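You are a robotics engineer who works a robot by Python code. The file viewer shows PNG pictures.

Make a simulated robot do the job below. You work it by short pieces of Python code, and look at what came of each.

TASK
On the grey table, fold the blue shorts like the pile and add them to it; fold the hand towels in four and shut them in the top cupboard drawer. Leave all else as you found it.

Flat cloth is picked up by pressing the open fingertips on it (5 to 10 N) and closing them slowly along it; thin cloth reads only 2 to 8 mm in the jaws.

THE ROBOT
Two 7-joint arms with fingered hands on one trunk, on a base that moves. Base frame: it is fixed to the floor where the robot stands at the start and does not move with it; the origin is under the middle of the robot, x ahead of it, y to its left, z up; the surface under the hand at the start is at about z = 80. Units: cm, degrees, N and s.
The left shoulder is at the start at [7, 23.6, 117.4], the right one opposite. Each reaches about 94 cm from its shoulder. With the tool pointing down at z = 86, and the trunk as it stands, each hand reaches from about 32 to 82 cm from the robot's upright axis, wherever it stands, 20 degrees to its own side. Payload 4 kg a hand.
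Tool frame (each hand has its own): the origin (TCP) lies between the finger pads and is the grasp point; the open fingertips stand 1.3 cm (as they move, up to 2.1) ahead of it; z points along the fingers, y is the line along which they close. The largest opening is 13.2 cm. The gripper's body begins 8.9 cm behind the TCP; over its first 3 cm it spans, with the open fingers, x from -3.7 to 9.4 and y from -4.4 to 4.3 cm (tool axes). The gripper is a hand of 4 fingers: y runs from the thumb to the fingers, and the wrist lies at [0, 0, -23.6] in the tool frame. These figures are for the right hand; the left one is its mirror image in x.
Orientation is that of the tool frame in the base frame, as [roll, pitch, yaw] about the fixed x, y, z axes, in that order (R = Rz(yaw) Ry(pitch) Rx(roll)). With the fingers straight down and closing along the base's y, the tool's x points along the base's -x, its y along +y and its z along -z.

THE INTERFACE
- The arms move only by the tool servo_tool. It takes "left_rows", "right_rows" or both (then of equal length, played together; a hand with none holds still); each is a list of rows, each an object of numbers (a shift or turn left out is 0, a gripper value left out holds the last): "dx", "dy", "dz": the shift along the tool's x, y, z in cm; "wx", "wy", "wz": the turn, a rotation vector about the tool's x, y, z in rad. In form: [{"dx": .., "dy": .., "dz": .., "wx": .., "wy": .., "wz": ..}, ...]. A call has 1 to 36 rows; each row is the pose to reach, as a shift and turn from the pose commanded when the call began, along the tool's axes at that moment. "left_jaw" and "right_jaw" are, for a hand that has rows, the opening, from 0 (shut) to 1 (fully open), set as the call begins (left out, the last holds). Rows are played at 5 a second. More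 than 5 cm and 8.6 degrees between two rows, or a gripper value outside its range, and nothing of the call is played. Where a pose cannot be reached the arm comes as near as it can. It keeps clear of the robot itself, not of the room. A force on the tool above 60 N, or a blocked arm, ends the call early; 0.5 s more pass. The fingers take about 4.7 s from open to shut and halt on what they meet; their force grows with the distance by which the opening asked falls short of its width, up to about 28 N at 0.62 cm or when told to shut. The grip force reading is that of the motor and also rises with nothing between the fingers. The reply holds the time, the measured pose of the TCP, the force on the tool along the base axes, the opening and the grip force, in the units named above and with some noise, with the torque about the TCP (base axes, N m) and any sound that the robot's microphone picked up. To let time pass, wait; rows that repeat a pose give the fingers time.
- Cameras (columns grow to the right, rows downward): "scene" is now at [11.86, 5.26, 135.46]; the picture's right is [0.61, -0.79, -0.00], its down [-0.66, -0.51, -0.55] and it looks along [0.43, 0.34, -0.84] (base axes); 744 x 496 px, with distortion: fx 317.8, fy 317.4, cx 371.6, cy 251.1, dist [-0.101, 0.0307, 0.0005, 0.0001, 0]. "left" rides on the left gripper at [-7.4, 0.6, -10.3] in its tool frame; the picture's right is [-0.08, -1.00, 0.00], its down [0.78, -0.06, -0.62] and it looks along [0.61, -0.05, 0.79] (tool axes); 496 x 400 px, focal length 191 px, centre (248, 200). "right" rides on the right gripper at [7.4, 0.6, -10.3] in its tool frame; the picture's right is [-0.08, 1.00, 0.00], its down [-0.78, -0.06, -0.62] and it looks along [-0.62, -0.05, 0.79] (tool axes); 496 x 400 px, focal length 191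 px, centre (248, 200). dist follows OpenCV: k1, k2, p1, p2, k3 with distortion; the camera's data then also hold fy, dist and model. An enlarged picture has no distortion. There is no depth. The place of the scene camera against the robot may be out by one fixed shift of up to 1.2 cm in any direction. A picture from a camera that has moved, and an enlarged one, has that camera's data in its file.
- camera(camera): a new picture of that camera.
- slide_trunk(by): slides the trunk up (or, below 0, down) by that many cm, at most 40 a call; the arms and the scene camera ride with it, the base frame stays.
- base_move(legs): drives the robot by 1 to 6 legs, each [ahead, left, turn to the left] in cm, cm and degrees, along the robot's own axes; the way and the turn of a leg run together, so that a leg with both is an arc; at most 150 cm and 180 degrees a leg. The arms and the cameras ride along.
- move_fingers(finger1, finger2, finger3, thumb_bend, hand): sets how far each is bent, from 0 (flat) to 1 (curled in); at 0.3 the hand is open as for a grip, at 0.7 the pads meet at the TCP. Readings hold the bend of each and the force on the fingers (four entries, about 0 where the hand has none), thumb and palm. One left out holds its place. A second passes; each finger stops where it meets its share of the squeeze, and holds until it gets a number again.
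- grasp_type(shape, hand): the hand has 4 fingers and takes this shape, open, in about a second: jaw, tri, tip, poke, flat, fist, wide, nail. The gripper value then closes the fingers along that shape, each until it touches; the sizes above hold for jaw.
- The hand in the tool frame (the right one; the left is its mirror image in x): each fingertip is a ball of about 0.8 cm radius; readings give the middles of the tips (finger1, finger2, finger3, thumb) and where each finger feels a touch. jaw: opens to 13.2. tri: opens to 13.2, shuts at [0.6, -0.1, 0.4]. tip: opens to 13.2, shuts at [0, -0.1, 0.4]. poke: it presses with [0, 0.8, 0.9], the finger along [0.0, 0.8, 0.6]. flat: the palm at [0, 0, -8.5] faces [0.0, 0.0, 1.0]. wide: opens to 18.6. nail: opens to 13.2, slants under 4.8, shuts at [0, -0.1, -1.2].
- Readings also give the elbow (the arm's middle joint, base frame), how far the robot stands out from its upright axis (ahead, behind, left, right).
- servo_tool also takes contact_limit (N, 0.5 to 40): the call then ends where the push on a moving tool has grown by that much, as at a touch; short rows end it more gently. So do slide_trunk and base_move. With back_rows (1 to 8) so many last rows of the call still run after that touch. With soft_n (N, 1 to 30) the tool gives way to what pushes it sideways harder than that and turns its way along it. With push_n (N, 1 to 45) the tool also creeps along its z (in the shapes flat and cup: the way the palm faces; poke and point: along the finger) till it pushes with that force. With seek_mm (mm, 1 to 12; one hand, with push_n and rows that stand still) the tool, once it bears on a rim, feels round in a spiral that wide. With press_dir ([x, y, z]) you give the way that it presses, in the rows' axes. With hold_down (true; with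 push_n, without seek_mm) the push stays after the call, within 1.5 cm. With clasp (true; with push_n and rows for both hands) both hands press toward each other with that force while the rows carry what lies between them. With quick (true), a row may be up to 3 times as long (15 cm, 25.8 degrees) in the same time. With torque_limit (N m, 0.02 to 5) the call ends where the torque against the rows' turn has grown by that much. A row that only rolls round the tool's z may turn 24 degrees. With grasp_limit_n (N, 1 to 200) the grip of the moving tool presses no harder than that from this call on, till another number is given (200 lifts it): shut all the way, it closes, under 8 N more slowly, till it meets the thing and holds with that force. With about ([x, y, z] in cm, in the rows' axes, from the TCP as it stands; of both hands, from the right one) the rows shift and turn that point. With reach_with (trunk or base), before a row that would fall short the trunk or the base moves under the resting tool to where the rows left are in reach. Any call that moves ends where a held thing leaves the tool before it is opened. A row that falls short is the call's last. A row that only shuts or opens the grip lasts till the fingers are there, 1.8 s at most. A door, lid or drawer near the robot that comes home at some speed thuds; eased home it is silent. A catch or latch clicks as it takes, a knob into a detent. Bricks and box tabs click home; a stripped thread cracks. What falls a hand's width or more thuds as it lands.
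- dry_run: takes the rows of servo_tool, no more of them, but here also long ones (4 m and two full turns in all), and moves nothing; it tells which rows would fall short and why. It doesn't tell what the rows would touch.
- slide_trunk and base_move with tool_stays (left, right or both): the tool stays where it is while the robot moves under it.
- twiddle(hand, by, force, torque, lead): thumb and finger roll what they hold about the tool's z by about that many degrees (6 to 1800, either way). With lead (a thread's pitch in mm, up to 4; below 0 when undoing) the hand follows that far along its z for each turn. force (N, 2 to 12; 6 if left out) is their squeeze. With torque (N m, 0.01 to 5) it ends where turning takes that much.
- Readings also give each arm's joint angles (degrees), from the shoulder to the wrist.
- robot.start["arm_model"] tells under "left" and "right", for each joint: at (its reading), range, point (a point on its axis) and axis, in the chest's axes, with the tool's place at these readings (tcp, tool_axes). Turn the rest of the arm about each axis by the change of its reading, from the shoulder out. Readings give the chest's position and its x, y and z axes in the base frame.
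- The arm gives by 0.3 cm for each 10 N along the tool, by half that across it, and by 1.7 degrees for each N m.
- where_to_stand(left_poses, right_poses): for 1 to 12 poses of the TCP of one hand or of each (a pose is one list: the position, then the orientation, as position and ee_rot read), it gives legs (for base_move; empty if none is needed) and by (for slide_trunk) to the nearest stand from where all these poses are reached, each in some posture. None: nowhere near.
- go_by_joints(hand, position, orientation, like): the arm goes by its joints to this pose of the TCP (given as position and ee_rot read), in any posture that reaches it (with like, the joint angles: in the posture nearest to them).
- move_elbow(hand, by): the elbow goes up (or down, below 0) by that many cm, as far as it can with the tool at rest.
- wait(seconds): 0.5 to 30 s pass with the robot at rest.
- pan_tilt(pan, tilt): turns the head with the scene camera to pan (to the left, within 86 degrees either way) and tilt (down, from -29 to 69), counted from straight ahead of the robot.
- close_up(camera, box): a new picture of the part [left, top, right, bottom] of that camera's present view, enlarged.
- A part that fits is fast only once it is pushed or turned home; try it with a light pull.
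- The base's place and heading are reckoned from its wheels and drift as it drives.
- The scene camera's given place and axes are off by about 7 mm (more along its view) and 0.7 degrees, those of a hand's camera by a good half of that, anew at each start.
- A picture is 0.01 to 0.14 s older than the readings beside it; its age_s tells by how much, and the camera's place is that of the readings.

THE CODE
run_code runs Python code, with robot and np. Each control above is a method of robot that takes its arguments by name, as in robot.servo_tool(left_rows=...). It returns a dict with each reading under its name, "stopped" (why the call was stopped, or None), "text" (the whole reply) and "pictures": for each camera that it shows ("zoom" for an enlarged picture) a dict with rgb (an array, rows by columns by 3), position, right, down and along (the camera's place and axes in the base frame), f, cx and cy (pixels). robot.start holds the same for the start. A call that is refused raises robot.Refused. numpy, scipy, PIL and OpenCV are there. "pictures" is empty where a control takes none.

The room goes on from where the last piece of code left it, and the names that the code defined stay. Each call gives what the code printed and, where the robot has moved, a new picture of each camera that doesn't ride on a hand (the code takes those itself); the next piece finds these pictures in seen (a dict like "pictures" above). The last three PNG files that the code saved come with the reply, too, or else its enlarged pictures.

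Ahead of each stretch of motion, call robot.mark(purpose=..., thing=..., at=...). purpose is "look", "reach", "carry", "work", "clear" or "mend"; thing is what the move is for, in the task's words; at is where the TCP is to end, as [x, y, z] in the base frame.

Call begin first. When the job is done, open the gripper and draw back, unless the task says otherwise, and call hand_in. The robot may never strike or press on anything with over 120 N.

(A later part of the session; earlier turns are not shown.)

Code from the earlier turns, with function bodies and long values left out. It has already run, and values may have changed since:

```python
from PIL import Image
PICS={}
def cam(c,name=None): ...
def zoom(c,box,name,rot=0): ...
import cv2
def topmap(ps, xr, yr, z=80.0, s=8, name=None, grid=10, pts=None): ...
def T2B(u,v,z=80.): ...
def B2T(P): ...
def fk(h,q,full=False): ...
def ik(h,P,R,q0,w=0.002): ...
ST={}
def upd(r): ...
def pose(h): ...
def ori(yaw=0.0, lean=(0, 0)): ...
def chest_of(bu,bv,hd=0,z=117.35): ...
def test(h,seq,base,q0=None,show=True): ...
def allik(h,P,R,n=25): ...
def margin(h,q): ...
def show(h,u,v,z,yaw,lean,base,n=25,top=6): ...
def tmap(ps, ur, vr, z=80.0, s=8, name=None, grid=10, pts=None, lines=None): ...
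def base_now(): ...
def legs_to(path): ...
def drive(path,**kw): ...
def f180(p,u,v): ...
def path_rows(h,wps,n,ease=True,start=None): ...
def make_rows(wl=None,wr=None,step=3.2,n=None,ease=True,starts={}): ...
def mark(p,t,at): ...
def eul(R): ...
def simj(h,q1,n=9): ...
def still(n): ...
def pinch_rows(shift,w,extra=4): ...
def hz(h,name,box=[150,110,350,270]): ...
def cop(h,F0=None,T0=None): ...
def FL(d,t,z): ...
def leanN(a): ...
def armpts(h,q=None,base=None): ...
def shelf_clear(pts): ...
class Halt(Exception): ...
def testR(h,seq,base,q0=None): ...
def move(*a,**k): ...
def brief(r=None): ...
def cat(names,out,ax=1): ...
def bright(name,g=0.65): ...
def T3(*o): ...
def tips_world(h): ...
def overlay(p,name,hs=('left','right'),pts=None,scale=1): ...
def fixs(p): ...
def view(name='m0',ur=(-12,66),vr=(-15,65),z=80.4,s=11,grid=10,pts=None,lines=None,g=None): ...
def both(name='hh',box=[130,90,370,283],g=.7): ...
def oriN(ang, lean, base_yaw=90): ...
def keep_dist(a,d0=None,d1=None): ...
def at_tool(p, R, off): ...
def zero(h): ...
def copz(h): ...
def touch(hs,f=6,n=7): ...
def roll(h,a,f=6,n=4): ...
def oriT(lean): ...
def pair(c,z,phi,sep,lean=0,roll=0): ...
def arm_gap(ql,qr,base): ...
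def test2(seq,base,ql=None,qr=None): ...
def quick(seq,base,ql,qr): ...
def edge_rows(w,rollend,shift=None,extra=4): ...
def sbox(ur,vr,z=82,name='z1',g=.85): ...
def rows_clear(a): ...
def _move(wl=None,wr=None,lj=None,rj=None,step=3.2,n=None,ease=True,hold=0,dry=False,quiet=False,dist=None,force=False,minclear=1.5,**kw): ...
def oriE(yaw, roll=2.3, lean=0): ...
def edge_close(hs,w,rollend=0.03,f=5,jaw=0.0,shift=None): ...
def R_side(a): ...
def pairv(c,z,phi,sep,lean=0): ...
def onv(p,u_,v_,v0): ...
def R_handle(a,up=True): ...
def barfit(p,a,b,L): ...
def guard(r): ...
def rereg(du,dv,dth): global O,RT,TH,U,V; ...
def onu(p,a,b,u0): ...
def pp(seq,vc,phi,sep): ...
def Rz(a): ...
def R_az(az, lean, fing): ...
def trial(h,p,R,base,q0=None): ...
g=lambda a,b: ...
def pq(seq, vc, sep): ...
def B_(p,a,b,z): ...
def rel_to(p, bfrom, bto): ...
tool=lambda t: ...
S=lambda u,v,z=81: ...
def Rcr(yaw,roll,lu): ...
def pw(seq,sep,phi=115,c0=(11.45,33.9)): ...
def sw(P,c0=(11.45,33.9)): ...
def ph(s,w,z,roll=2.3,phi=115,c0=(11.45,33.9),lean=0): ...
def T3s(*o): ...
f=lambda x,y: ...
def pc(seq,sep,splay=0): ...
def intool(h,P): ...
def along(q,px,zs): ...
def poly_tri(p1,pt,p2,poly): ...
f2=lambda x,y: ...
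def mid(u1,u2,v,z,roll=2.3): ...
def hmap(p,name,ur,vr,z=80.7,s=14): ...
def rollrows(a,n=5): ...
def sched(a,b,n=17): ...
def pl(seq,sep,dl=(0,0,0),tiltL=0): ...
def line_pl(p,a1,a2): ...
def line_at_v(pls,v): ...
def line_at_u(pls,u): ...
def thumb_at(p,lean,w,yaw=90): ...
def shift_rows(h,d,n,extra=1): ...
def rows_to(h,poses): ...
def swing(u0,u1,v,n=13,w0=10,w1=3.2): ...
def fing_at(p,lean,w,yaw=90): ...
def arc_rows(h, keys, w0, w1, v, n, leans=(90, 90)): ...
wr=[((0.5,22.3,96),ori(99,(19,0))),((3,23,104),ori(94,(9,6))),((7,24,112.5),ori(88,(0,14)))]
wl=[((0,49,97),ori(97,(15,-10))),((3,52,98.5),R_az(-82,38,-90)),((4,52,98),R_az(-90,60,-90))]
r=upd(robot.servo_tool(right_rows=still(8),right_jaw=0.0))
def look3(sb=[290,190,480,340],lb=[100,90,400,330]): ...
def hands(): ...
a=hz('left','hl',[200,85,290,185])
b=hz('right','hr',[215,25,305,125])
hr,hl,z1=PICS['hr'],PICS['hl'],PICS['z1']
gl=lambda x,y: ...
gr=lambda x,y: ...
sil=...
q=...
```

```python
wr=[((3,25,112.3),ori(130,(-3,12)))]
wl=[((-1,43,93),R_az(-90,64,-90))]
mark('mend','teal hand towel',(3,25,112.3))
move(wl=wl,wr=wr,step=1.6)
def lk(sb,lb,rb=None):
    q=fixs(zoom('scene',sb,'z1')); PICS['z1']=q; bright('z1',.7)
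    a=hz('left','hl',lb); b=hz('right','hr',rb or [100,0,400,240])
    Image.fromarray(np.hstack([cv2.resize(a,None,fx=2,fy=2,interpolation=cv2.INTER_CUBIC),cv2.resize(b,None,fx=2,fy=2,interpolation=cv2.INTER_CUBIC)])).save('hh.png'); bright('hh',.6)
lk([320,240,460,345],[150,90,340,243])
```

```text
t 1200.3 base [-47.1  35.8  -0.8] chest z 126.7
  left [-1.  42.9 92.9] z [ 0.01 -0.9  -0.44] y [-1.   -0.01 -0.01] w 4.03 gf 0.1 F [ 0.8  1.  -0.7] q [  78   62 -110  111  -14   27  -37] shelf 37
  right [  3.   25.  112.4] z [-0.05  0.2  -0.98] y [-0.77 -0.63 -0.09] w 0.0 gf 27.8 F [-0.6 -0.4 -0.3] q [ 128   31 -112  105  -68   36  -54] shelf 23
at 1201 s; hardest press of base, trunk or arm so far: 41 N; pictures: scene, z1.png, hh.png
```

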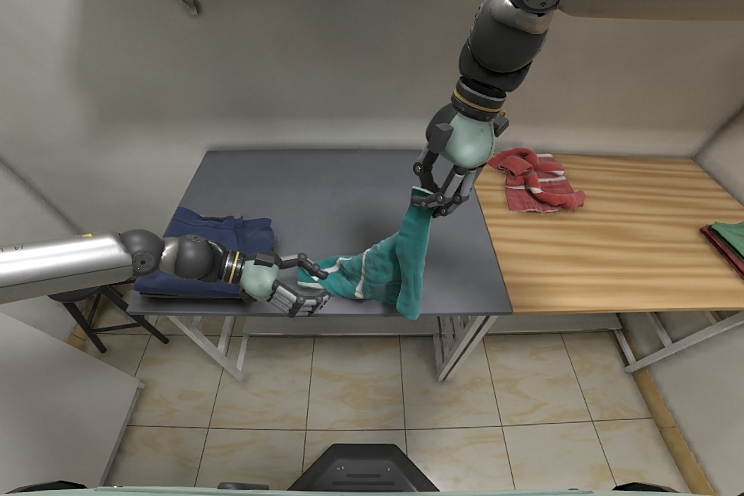

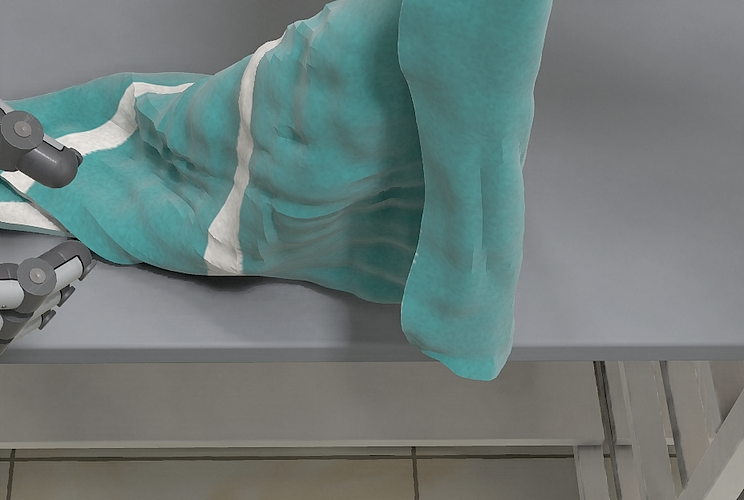

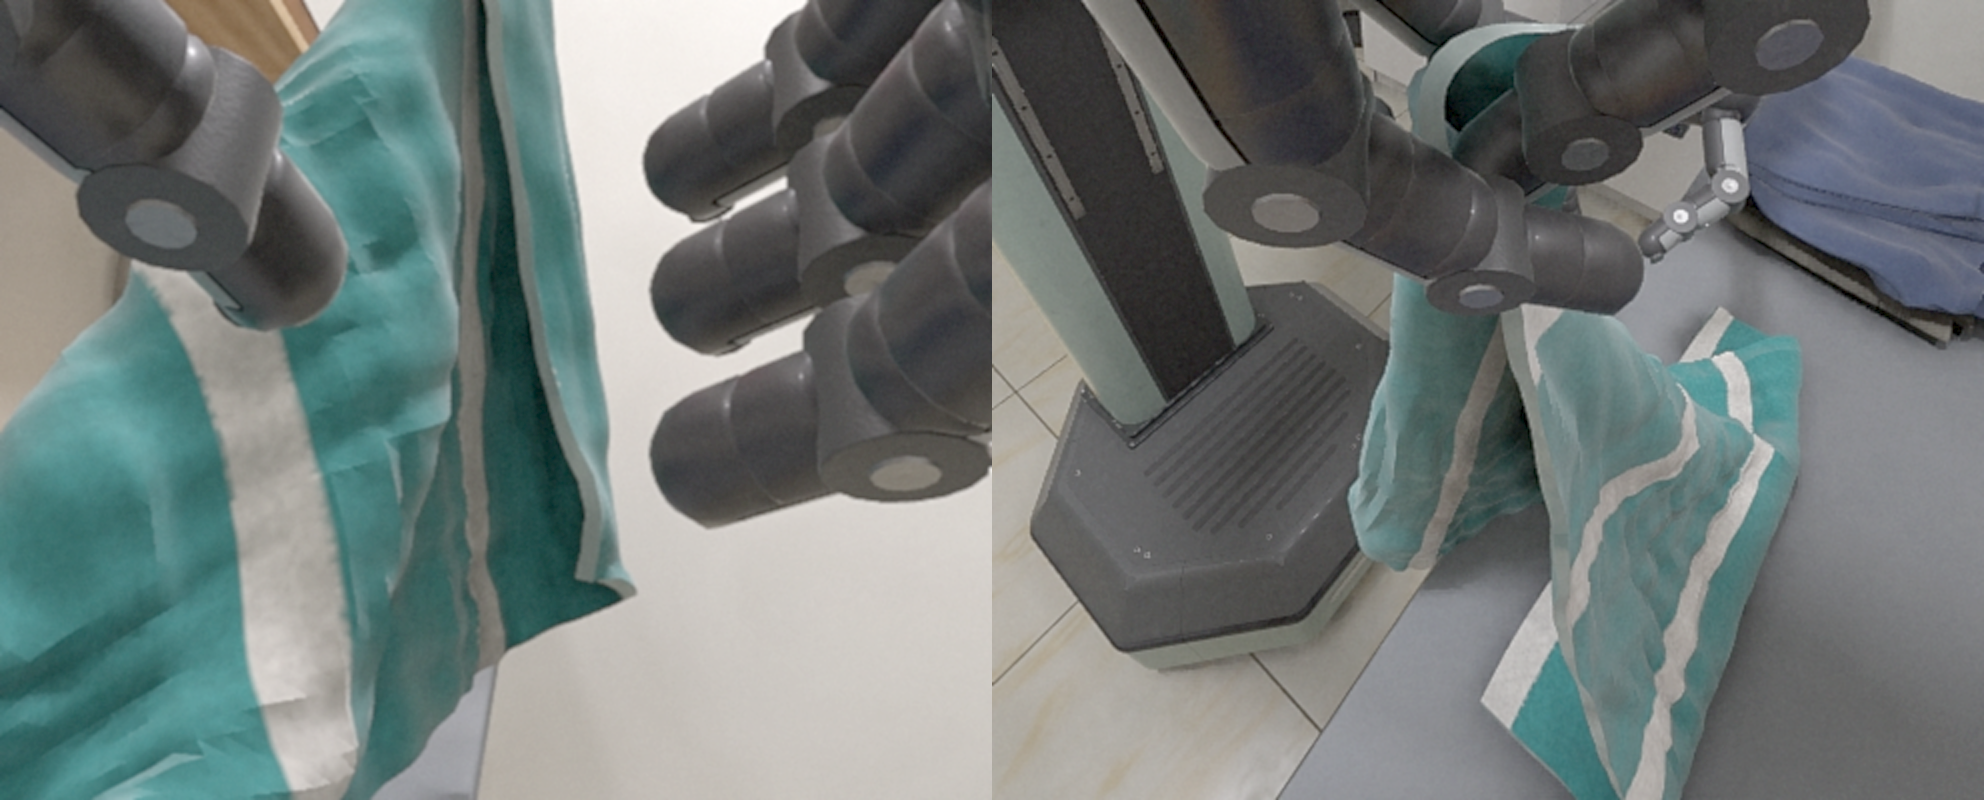

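```python
hr,hl,z1=PICS['hr'],PICS['hl'],PICS['z1']
sil=[(401,0),(399,60),(415,110),(425,175),(421,235),(402,295),(403,330),(420,350),(450,370),(485,380),(505,368),(515,330),(522,230),(528,130),(545,20)]
for q in [(584,578),(592,500),(552,390),(525,240),(500,100),(610,585),(634,594),(570,620),(505,652)]:
    print(q,poly_tri(hl,gl(*q),z1,sil[:10]),poly_tri(hl,gl(*q),z1,sil[9:]))
for q in [(455,410),(458,170)]:
    print([onv(hl,*gl(*q),v0) for v0 in (28,31,34)])
```

```text
(584, 578) (array([-3.5, 28. , 87.2]), 0.0, array([410., 338.])) (array([-3.8, 23.7, 86.7]), 0.0, array([510., 349.]))
(592, 500) (array([-3.6, 28.5, 89.2]), 0.0, array([403., 318.])) (array([-3.9, 23.8, 89. ]), 0.03, array([515., 326.]))
(552, 390) (array([-2.4, 28.2, 92. ]), 0.02, array([413., 260.])) (array([-2.5, 23.8, 92.2]), 0.01, array([520., 259.]))
(525, 240) (array([-1.5, 28. , 96.1]), 0.01, array([424., 188.])) (array([-1.5, 24.1, 96.8]), 0.02, array([525., 176.]))
(500, 100) (array([-0.5, 28.6, 99.9]), 0.01, array([415., 110.])) (array([ -0.4,  24.3, 101.4]), 0.04, array([535.,  84.]))
(610, 585) (array([-4.3, 27.2, 87. ]), 0.0, array([430., 357.])) (array([-4.6, 23.9, 86.5]), 0.0, array([505., 366.]))
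(634, 594) (array([-5.2, 24.9, 86.5]), 0.01, array([485., 380.])) (array([-5.2, 24.9, 86.5]), 0.01, array([485., 380.]))
(570, 620) (array([-3.2, 27.7, 86.1]), 0.01, array([415., 344.])) (array([-3.4, 23.5, 85.4]), 0.02, array([509., 354.]))
(505, 652) (array([-1.6, 28.1, 85.3]), 0.02, array([403., 320.])) (array([-1.5, 22.9, 84.3]), 0.05, array([515., 326.]))
[array([ 0.2, 28. , 91.3]), array([-0. , 31. , 91.2]), array([-0.2, 34. , 91.2])]
[array([ 0.5, 28. , 98. ]), array([ 0.3, 31. , 97.2]), array([ 0.1, 34. , 96.4])]
at 1201 s; hardest press of base, trunk or arm so far: 41 N; pictures: none, as the robot has not moved
```

```python
wl=[((-3.7,35,91.8),R_az(-92,74,-90)),((-4.0,29,91.1),R_az(-92,76,-90)),((-4.2,25.7,90.8),R_az(-93,76,-90))]
mark('reach','teal hand towel',(-4.2,25.7,90.8))
move(wl=wl,step=1.8)
lk([340,250,460,340],[150,100,340,253])
```

```text
t 1204.5 base [-47.1  35.8  -0.8] chest z 126.7
  left [-4.3 25.7 90.8] z [-0.06 -0.97 -0.24] y [-1.    0.06  0.  ] w 4.03 gf 0.1 F [ 0.9  1.  -0.6] q [  65   39 -108  104    2   21  -36] shelf 42
  right [  3.   25.  112.3] z [-0.05  0.2  -0.98] y [-0.77 -0.63 -0.09] w 0.0 gf 27.9 F [-0.4 -0.6 -0.2] q [ 127   32 -112  105  -68   36  -54] shelf 23
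at 1205 s; hardest press of base, trunk or arm so far: 41 N; pictures: scene, z1.png, hh.png
```

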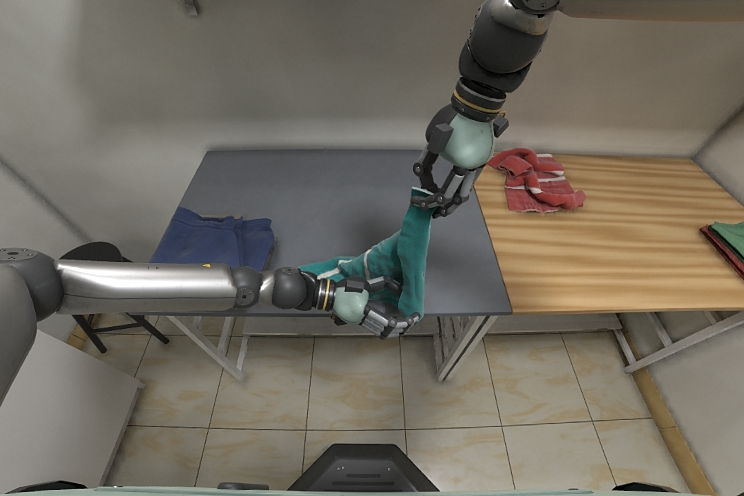

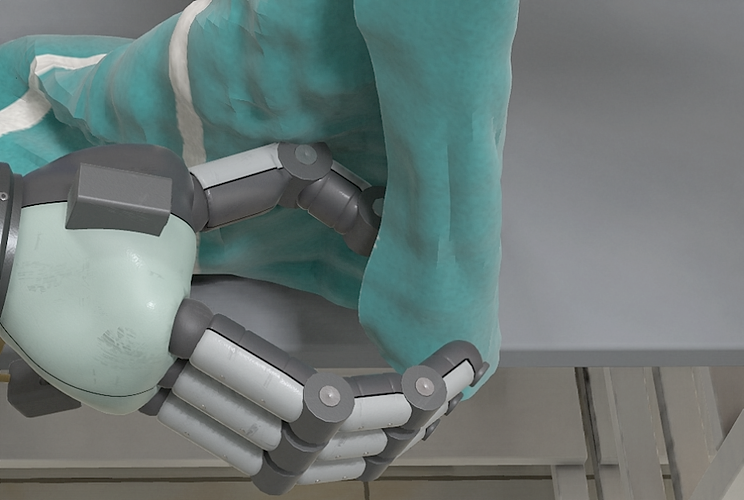

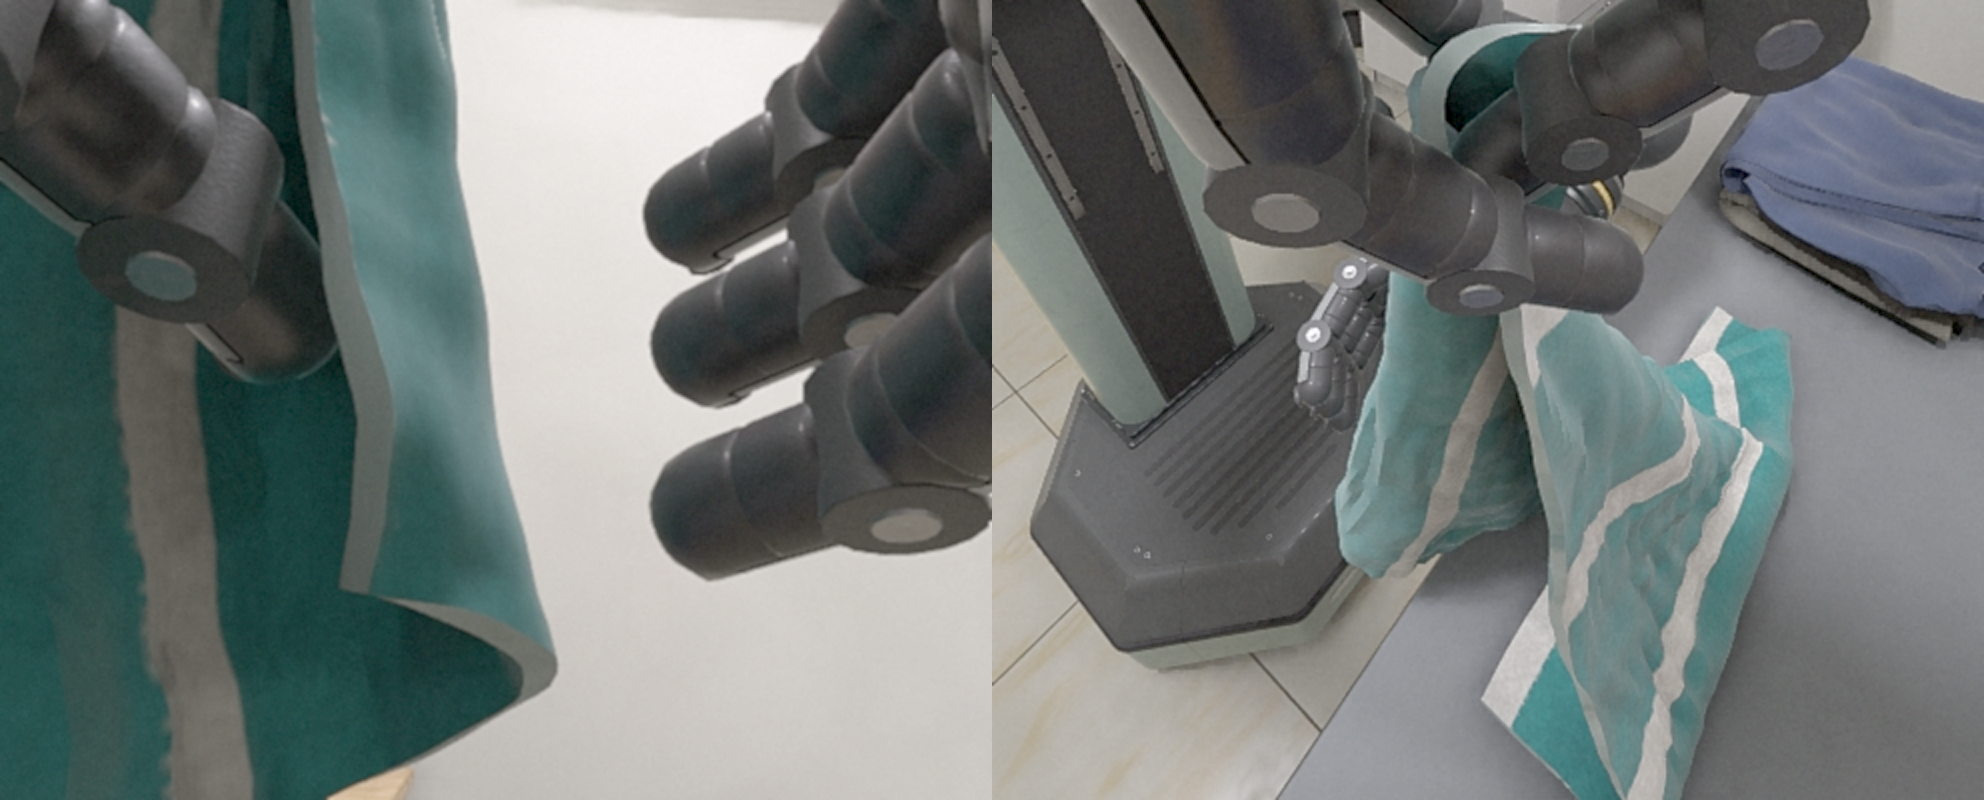

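```python
mark('reach','teal hand towel',(-4.0,25.7,90.8))
r=guard(upd(robot.servo_tool(left_rows=shift_rows('left',(0.4,0,0),5,3),left_jaw=0.0))); brief(r); print(ST['left_fingertips'])
lk([340,250,460,340],[150,100,340,253],[170,120,360,273])
```

```text
t 1209.0 base [-47.1  35.8  -0.8] chest z 126.7
  left [-3.9 25.8 91. ] z [-0.06 -0.97 -0.24] y [-1.    0.06  0.  ] w 0.0 gf 27.9 F [ 1.3  1.2 -0.1] q [  65   39 -108  103    1   21  -35] shelf 42
  right [  3.   25.  112.3] z [-0.05  0.2  -0.98] y [-0.77 -0.63 -0.09] w 0.0 gf 28.3 F [-0.5 -0.7 -0.7] q [ 127   32 -112  105  -68   36  -54] shelf 23
[[-2.3, -1.3, -0.21], [0.0, 1.32, 0.86], [2.23, -1.06, -0.19], [-0.05, -0.42, 0.18]]
at 1209 s; hardest press of base, trunk or arm so far: 41 N; pictures: scene, z1.png, hh.png
```

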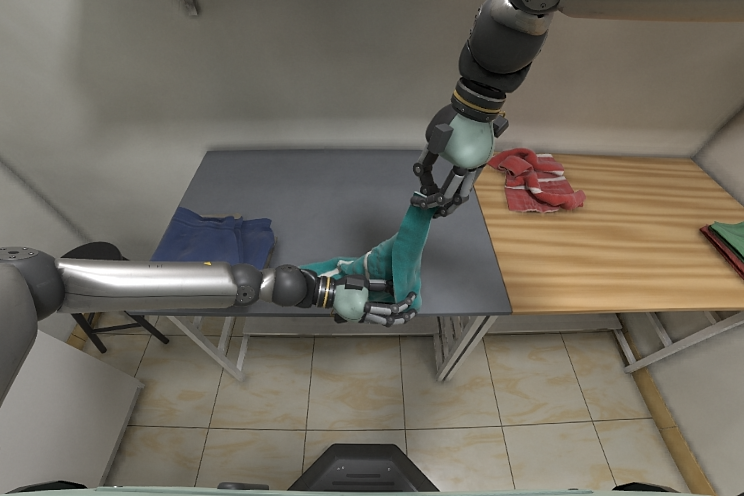

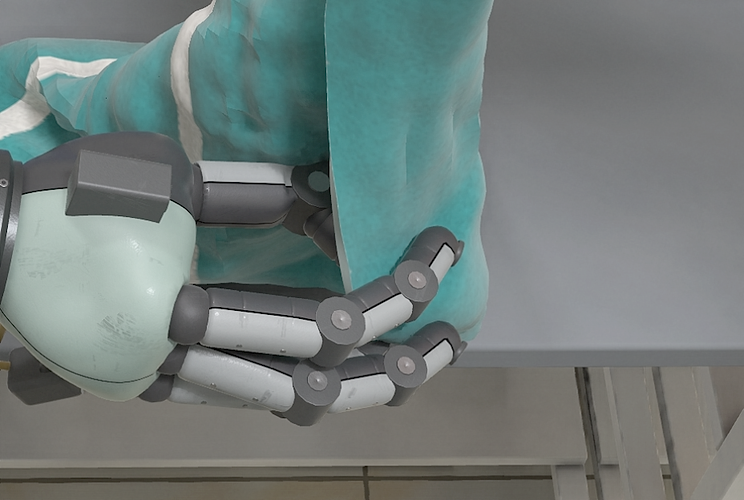

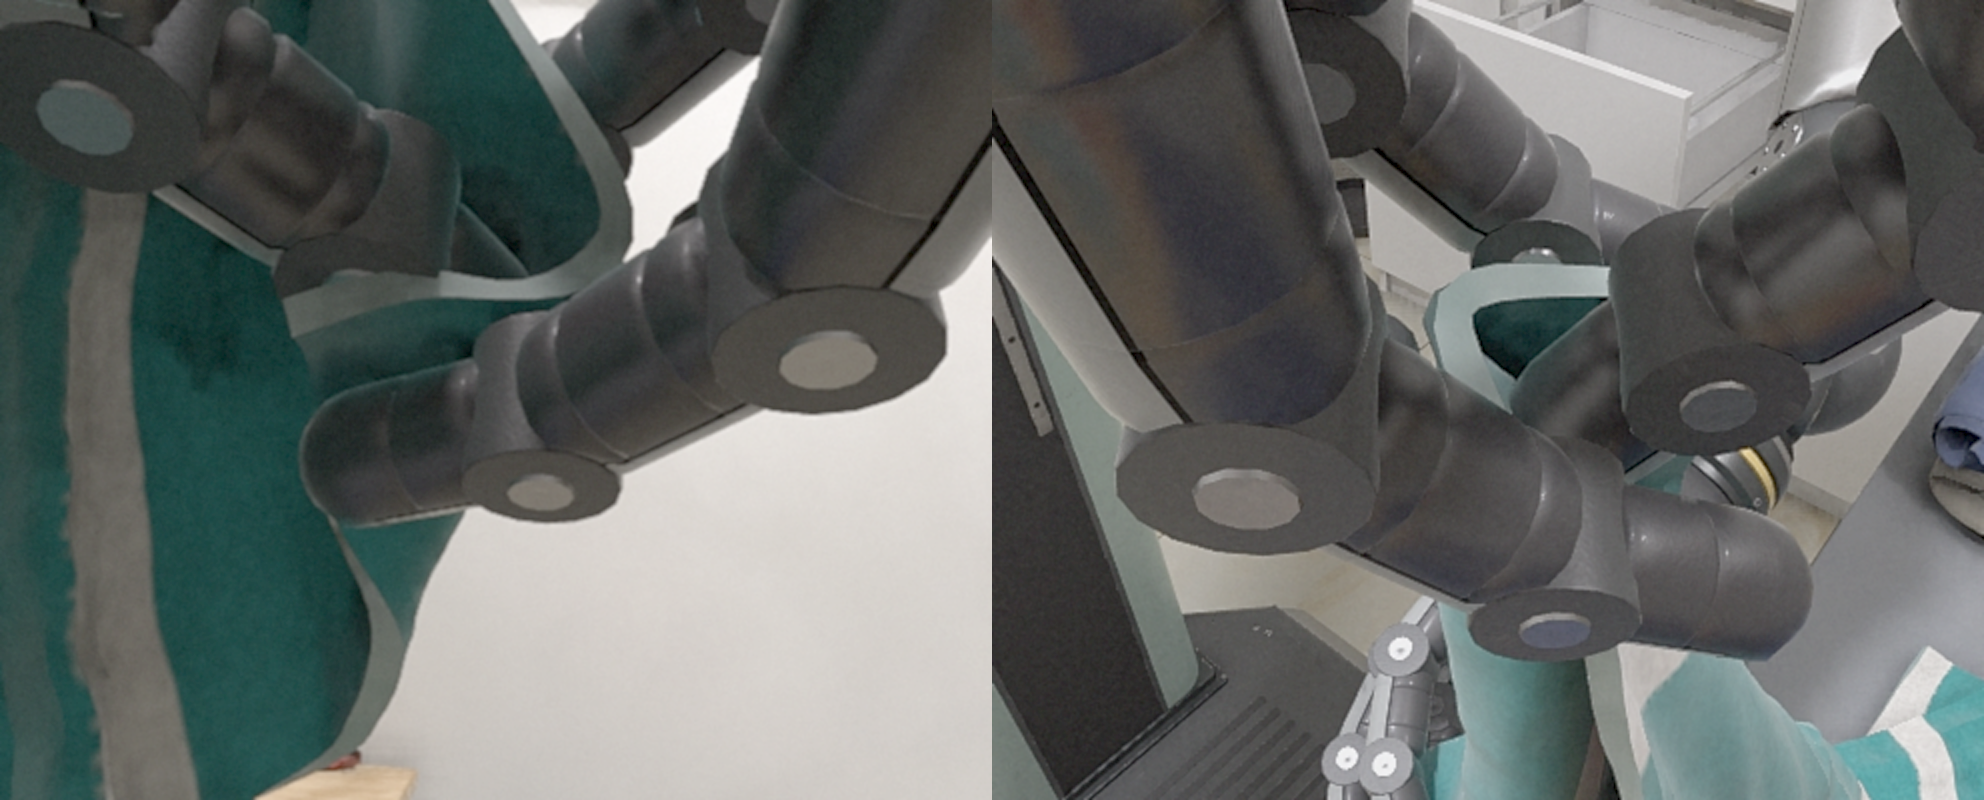

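```python
wl=[((-3,37,97),R_az(-92,55,-90)),((-1,46,107),R_az(-90,25,-90)),((1,47,111.5),ori(85,(-1,-17))),((2,44,113),ori(78,(-2,-15)))]
wr=[((2,23.5,111),ori(112,(-2,14))),((0,24.5,106.5),R_az(92,28,90)),((-1.5,31,97.5),R_az(90,53,90)),((-2.5,37.5,92.3),R_az(90,70,90))]
move(wl=wl,wr=wr,step=2.6,dry=True)
mark('mend','teal hand towel',(-2.5,37.5,92.3))
move(wl=wl,wr=wr,step=2.6)
lk([280,220,440,345],[100,0,400,240],[150,100,340,253])
```

```text
dry 23 shelf 22.3 ['every row is in reach']
t 1214.1 base [-47.1  35.8  -0.8] chest z 126.7
  left [  1.8  43.8 112.8] z [-0.03 -0.25 -0.97] y [-0.98  0.21 -0.02] w 0.0 gf 27.6 F [-1.8 -0.7 -6.2] q [ 124   35 -106  109  -69   33  -22] shelf 24
  right [-2.5 37.5 92.7] z [ 0.    0.94 -0.33] y [-1.  0. -0.] w 0.0 gf 28.5 F [0.5 0.  5.5] q [  72   49 -110  110   -4   21  -34] shelf 40
at 1215 s; hardest press of base, trunk or arm so far: 41 N; pictures: scene, z1.png, hh.png
```

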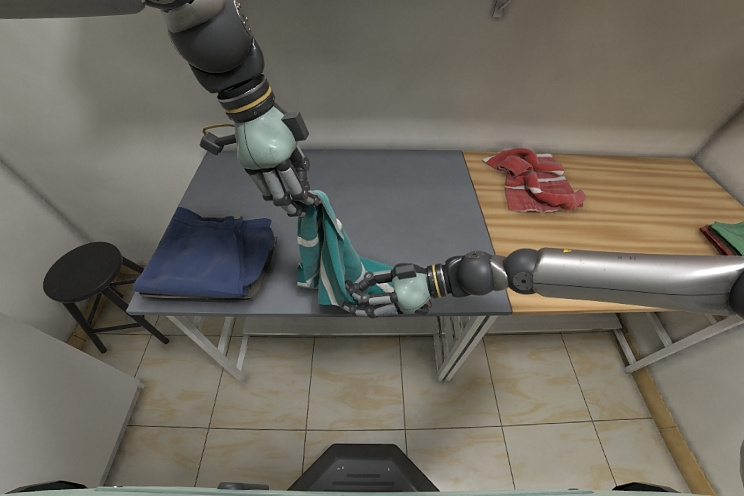

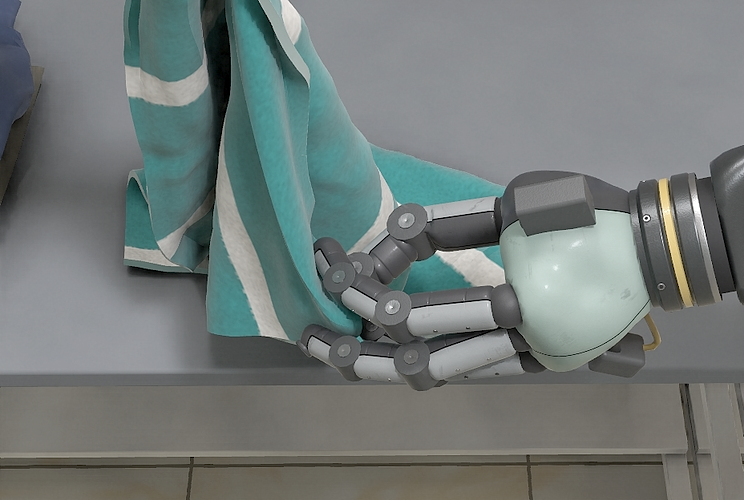

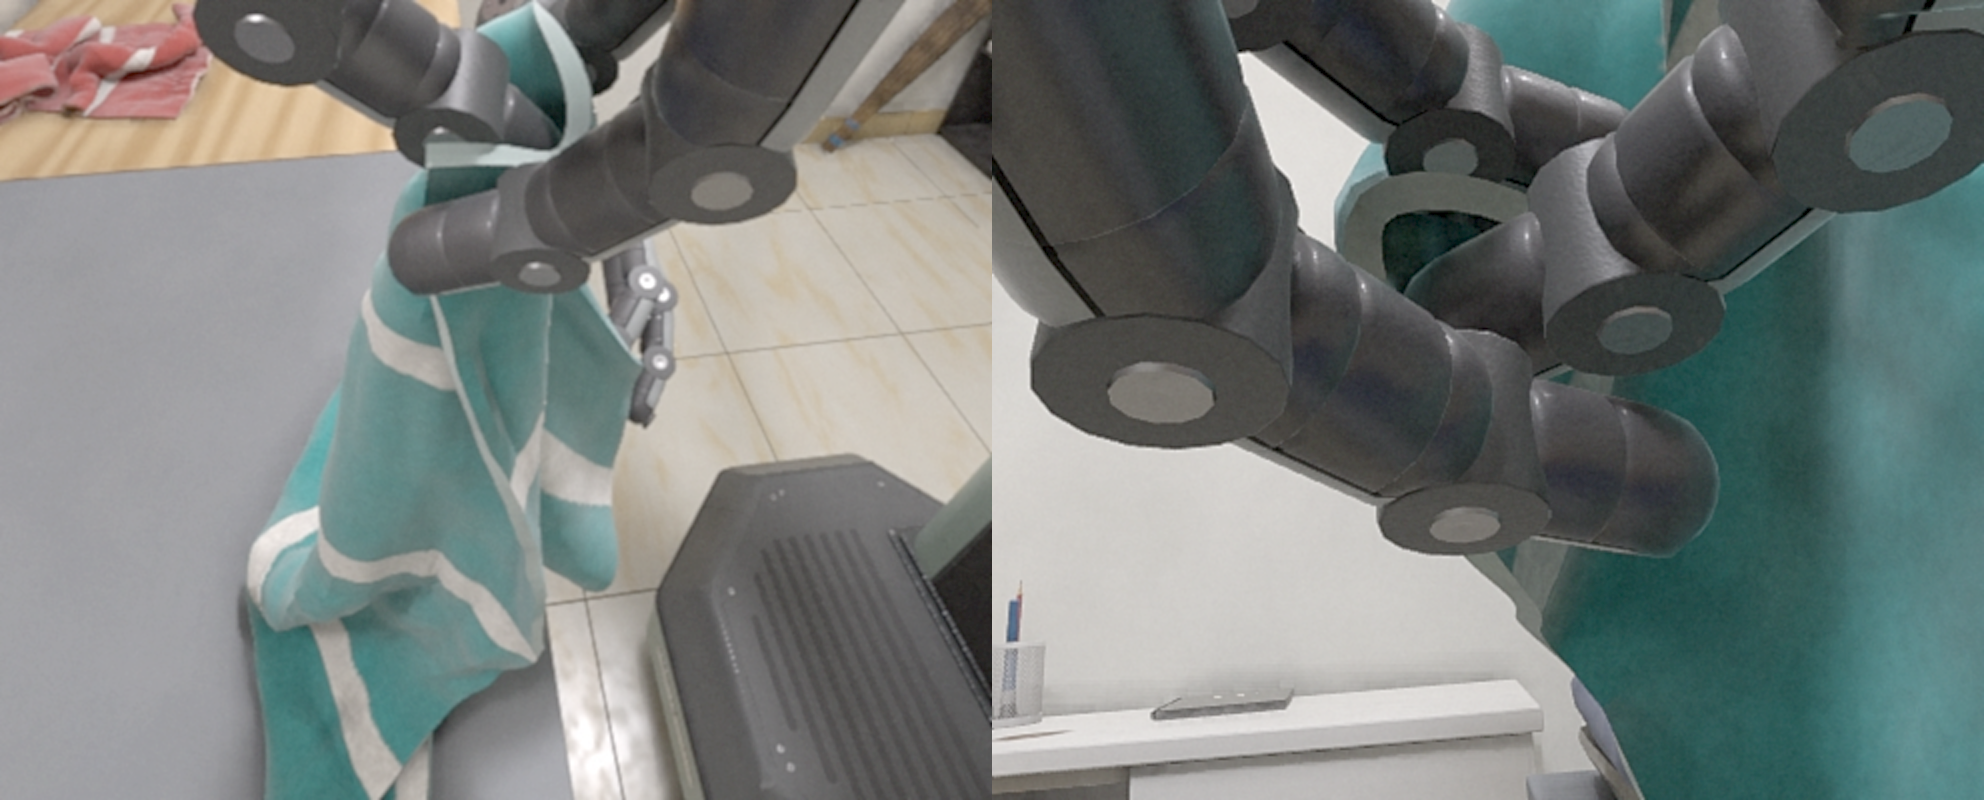

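```python
mark('clear','teal hand towel',(-2.5,31,91))
r=guard(upd(robot.move_fingers(finger1=0.5,finger3=0.5,hand='right'))); brief(r); print(ST['right_fingertips'],ST['right_bend'])
a=hz('right','hr0',[150,100,340,253])
r=guard(upd(robot.move_fingers(finger2=0.58,thumb_bend=0.55,hand='right'))); brief(r); print(ST['right_fingertips'],ST['right_bend'])
Image.fromarray(a).save('a0.png'); bright('a0',.6)
lk([280,220,440,345],[100,0,400,240],[150,100,340,253])
```

```text
t 1215.9 base [-47.1  35.8  -0.8] chest z 126.7
  left [  1.9  43.9 112.8] z [-0.03 -0.25 -0.97] y [-0.98  0.21 -0.02] w 0.0 gf 28.2 F [-2.2 -0.8 -6.8] q [ 124   35 -106  109  -70   33  -22] shelf 24
  right [-2.4 37.5 92.8] z [ 0.    0.94 -0.33] y [-1.    0.01  0.  ] w 1.09 gf 0.1 F [1.2 0.2 6. ] q [  72   49 -110  110   -4   21  -34] shelf 40
[[2.32, 1.6, 0.46], [0.0, 1.72, 0.95], [-2.28, -0.37, -0.09], [-0.03, 0.53, -0.1]] [0.66, 0.63, 0.76, 0.7]
t 1217.8 base [-47.1  35.8  -0.8] chest z 126.7
  left [  1.9  43.9 112.8] z [-0.03 -0.25 -0.97] y [-0.98  0.21 -0.02] w 0.0 gf 28.2 F [-2.9 -0.5 -6.6] q [ 124   35 -106  109  -70   33  -22] shelf 24
  right [-2.4 37.5 92.8] z [ 0.    0.94 -0.33] y [-1.    0.01  0.01] w 6.34 gf 0.0 F [ 2.1 -0.   5.9] q [  72   49 -110  110   -4   21  -34] shelf 40
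[[2.22, 3.99, 0.42], [-0.01, 3.53, 0.65], [-2.22, 2.04, 0.37], [-0.09, -3.45, 0.38]] [0.5, 0.53, 0.63, 0.55]
at 1218 s; hardest press of base, trunk or arm so far: 41 N; pictures: scene, a0.png, z1.png, hh.png
```

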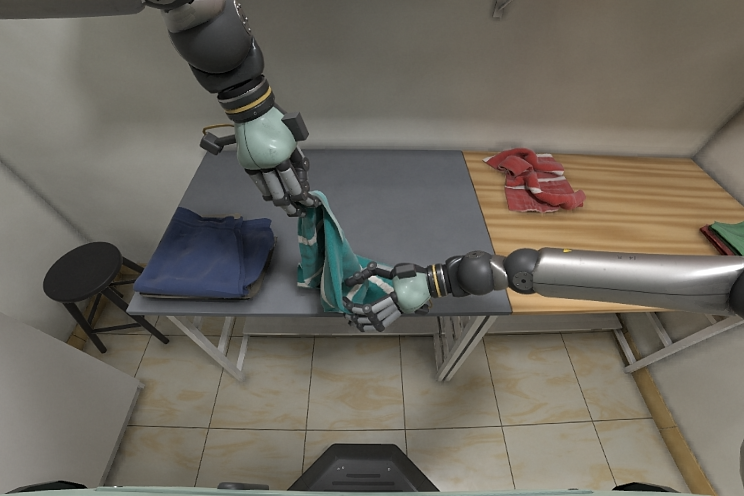

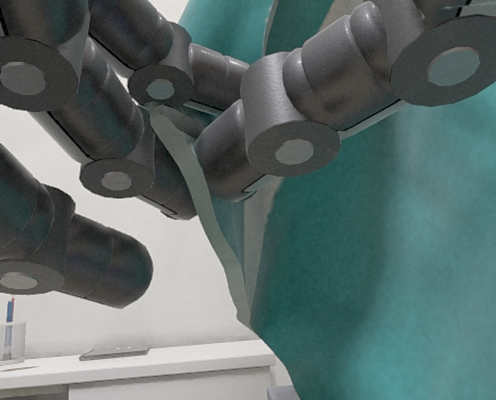

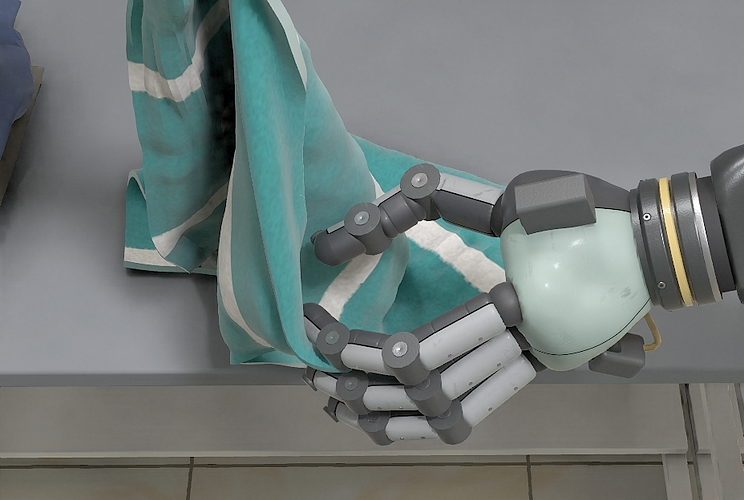

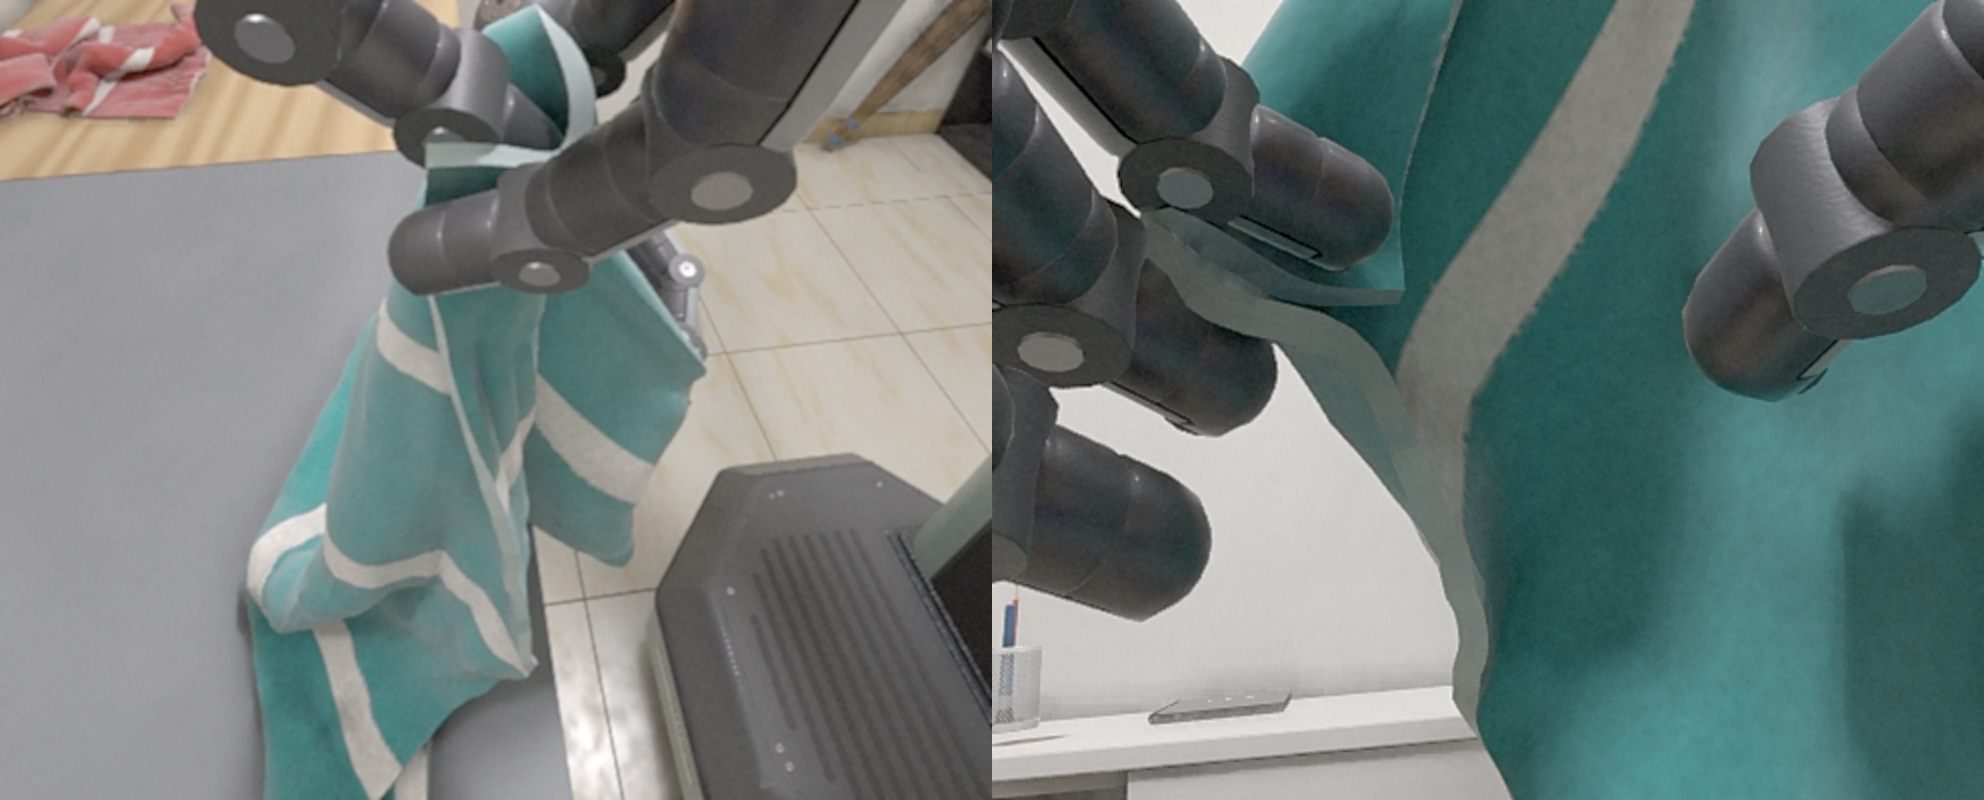

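```python
mark('mend','teal hand towel',(-2.5,37.5,92.8))
r=guard(upd(robot.move_fingers(finger2=0.62,finger3=0.3,hand='right'))); print(ST['right_fingertips'],ST['right_bend'],ST['right_force'])
r=guard(upd(robot.wait(seconds=1.0))); brief(r); print(ST['right_fingertips'],ST['right_bend'])
lk([280,220,440,345],[100,0,400,240],[150,100,400,300])
```

```text
[[2.22, 3.99, 0.42], [-0.03, 3.11, 0.72], [-2.3, 2.35, 0.38], [-0.09, -3.45, 0.38]] [0.5, 0.55, 0.61, 0.55] [2.1, 0.8, 6.1]
t 1219.9 base [-47.1  35.8  -0.8] chest z 126.7
  left [  1.9  43.9 112.8] z [-0.03 -0.25 -0.97] y [-0.98  0.21 -0.02] w 0.0 gf 27.8 F [-3.2 -0.6 -6.7] q [ 124   35 -106  109  -70   33  -22] shelf 24
  right [-2.4 37.5 92.8] z [ 0.    0.94 -0.33] y [-1.    0.01  0.01] w 6.37 gf 0.1 F [2.4 0.1 5.9] q [  72   49 -110  110   -4   21  -33] shelf 40
[[2.22, 3.99, 0.42], [-0.03, 3.11, 0.72], [-2.3, 2.35, 0.38], [-0.09, -3.45, 0.38]] [0.5, 0.55, 0.61, 0.55]
at 1220 s; hardest press of base, trunk or arm so far: 41 N; pictures: scene, z1.png, hh.png
```

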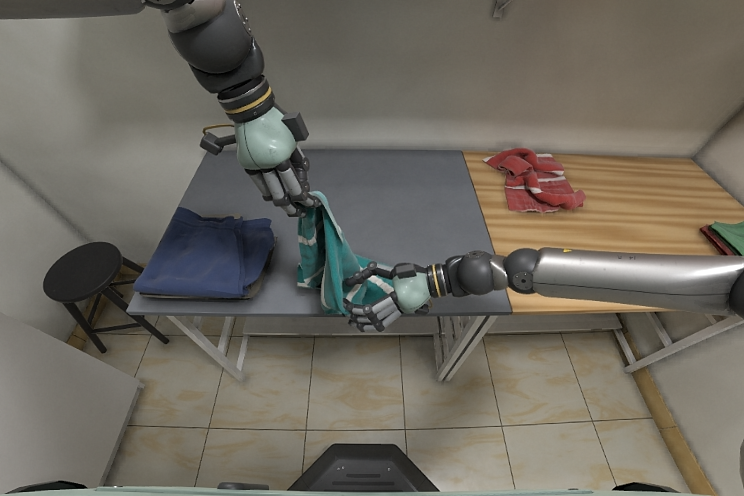

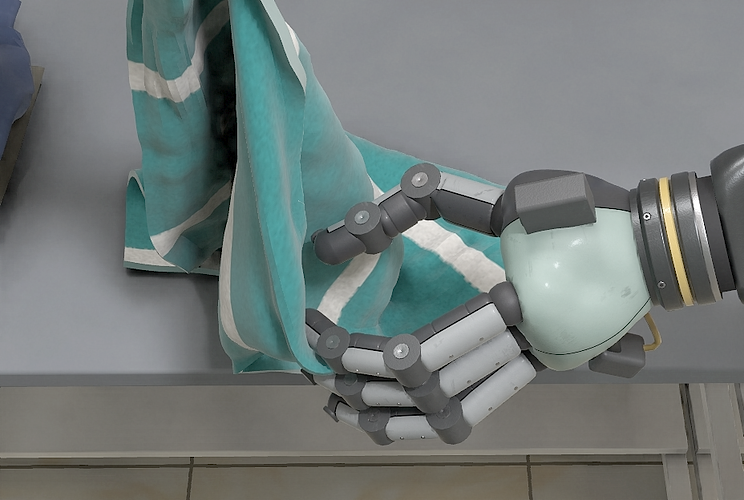

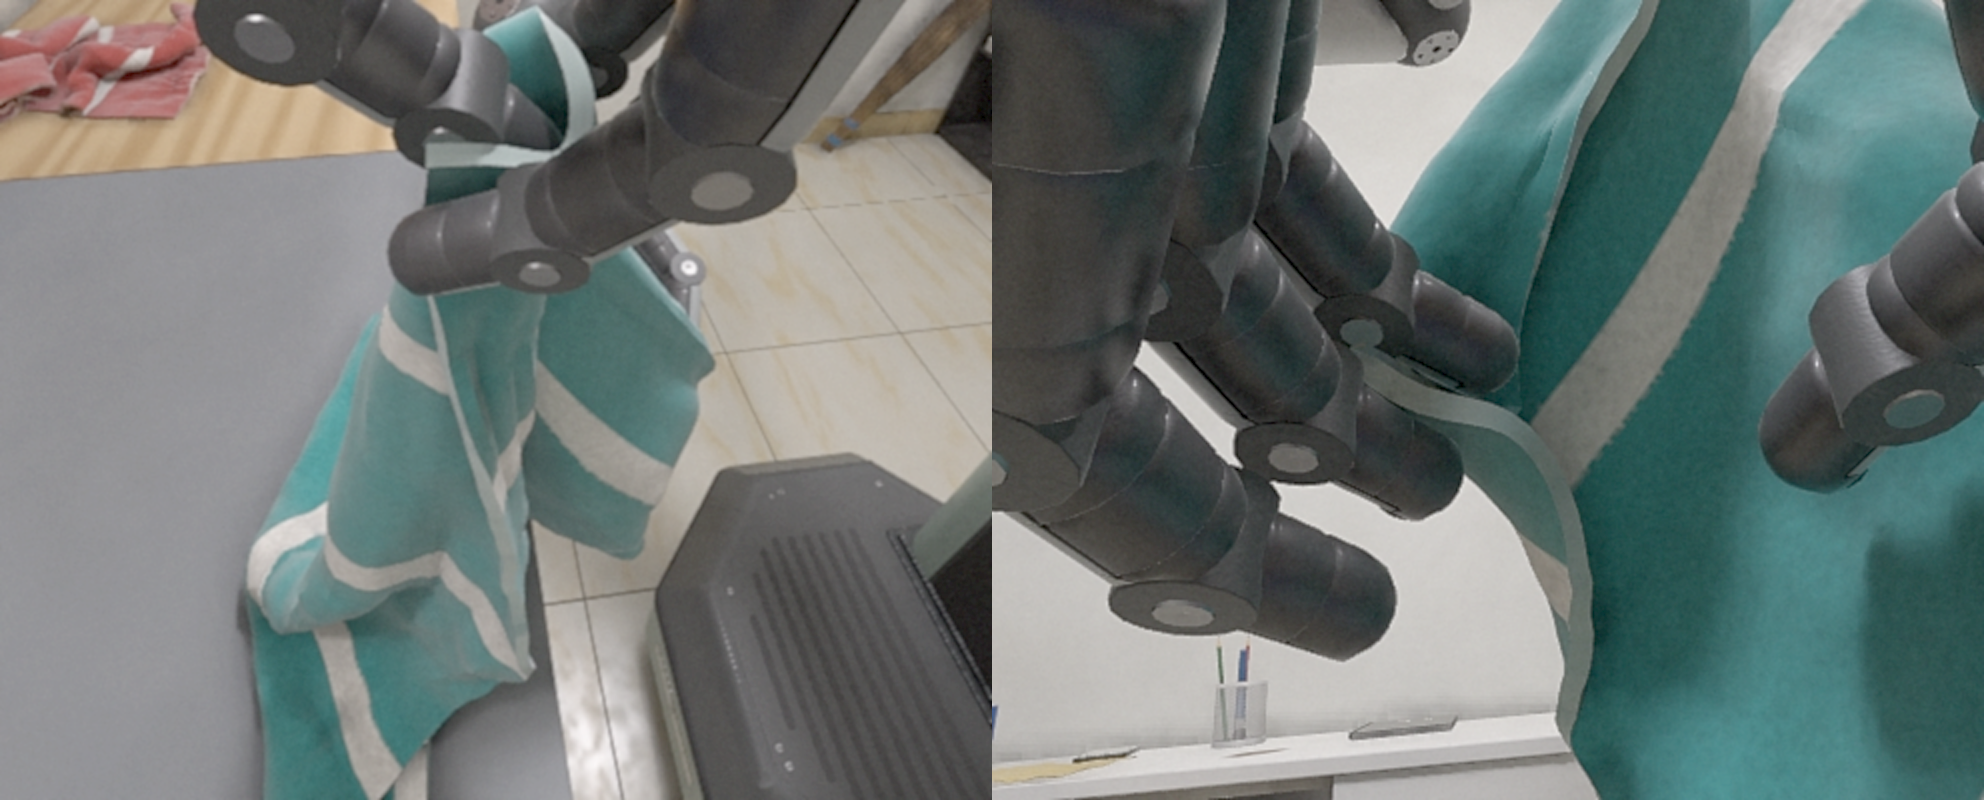

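```python
r=guard(upd(robot.move_fingers(finger2=0.40,finger3=0.78,hand='right'))); brief(r); print(ST['right_fingertips'],ST['right_bend'],ST['right_force'])
lk([280,220,440,345],[100,0,400,240],[150,100,400,300])
```

```text
t 1221.7 base [-47.1  35.8  -0.8] chest z 126.7
  left [  2.   43.9 113. ] z [-0.03 -0.26 -0.97] y [-0.98  0.21 -0.02] w 0.0 gf 27.6 F [ 0.   0.1 -1.4] q [ 124   35 -106  109  -69   33  -22] shelf 24
  right [-2.6 37.6 92.5] z [-0.    0.94 -0.34] y [-1.  0.  0.] w 6.37 gf 0.1 F [-0.8 -0.4  0.3] q [  72   49 -110  110   -4   21  -34] shelf 40
[[2.22, 3.99, 0.42], [0.01, 5.83, 0.51], [-2.29, -0.51, -0.49], [-0.09, -3.45, 0.38]] [0.5, 0.4, 0.78, 0.55] [-0.6, -0.7, 0.3]
at 1222 s; hardest press of base, trunk or arm so far: 41 N; pictures: scene, z1.png, hh.png
```

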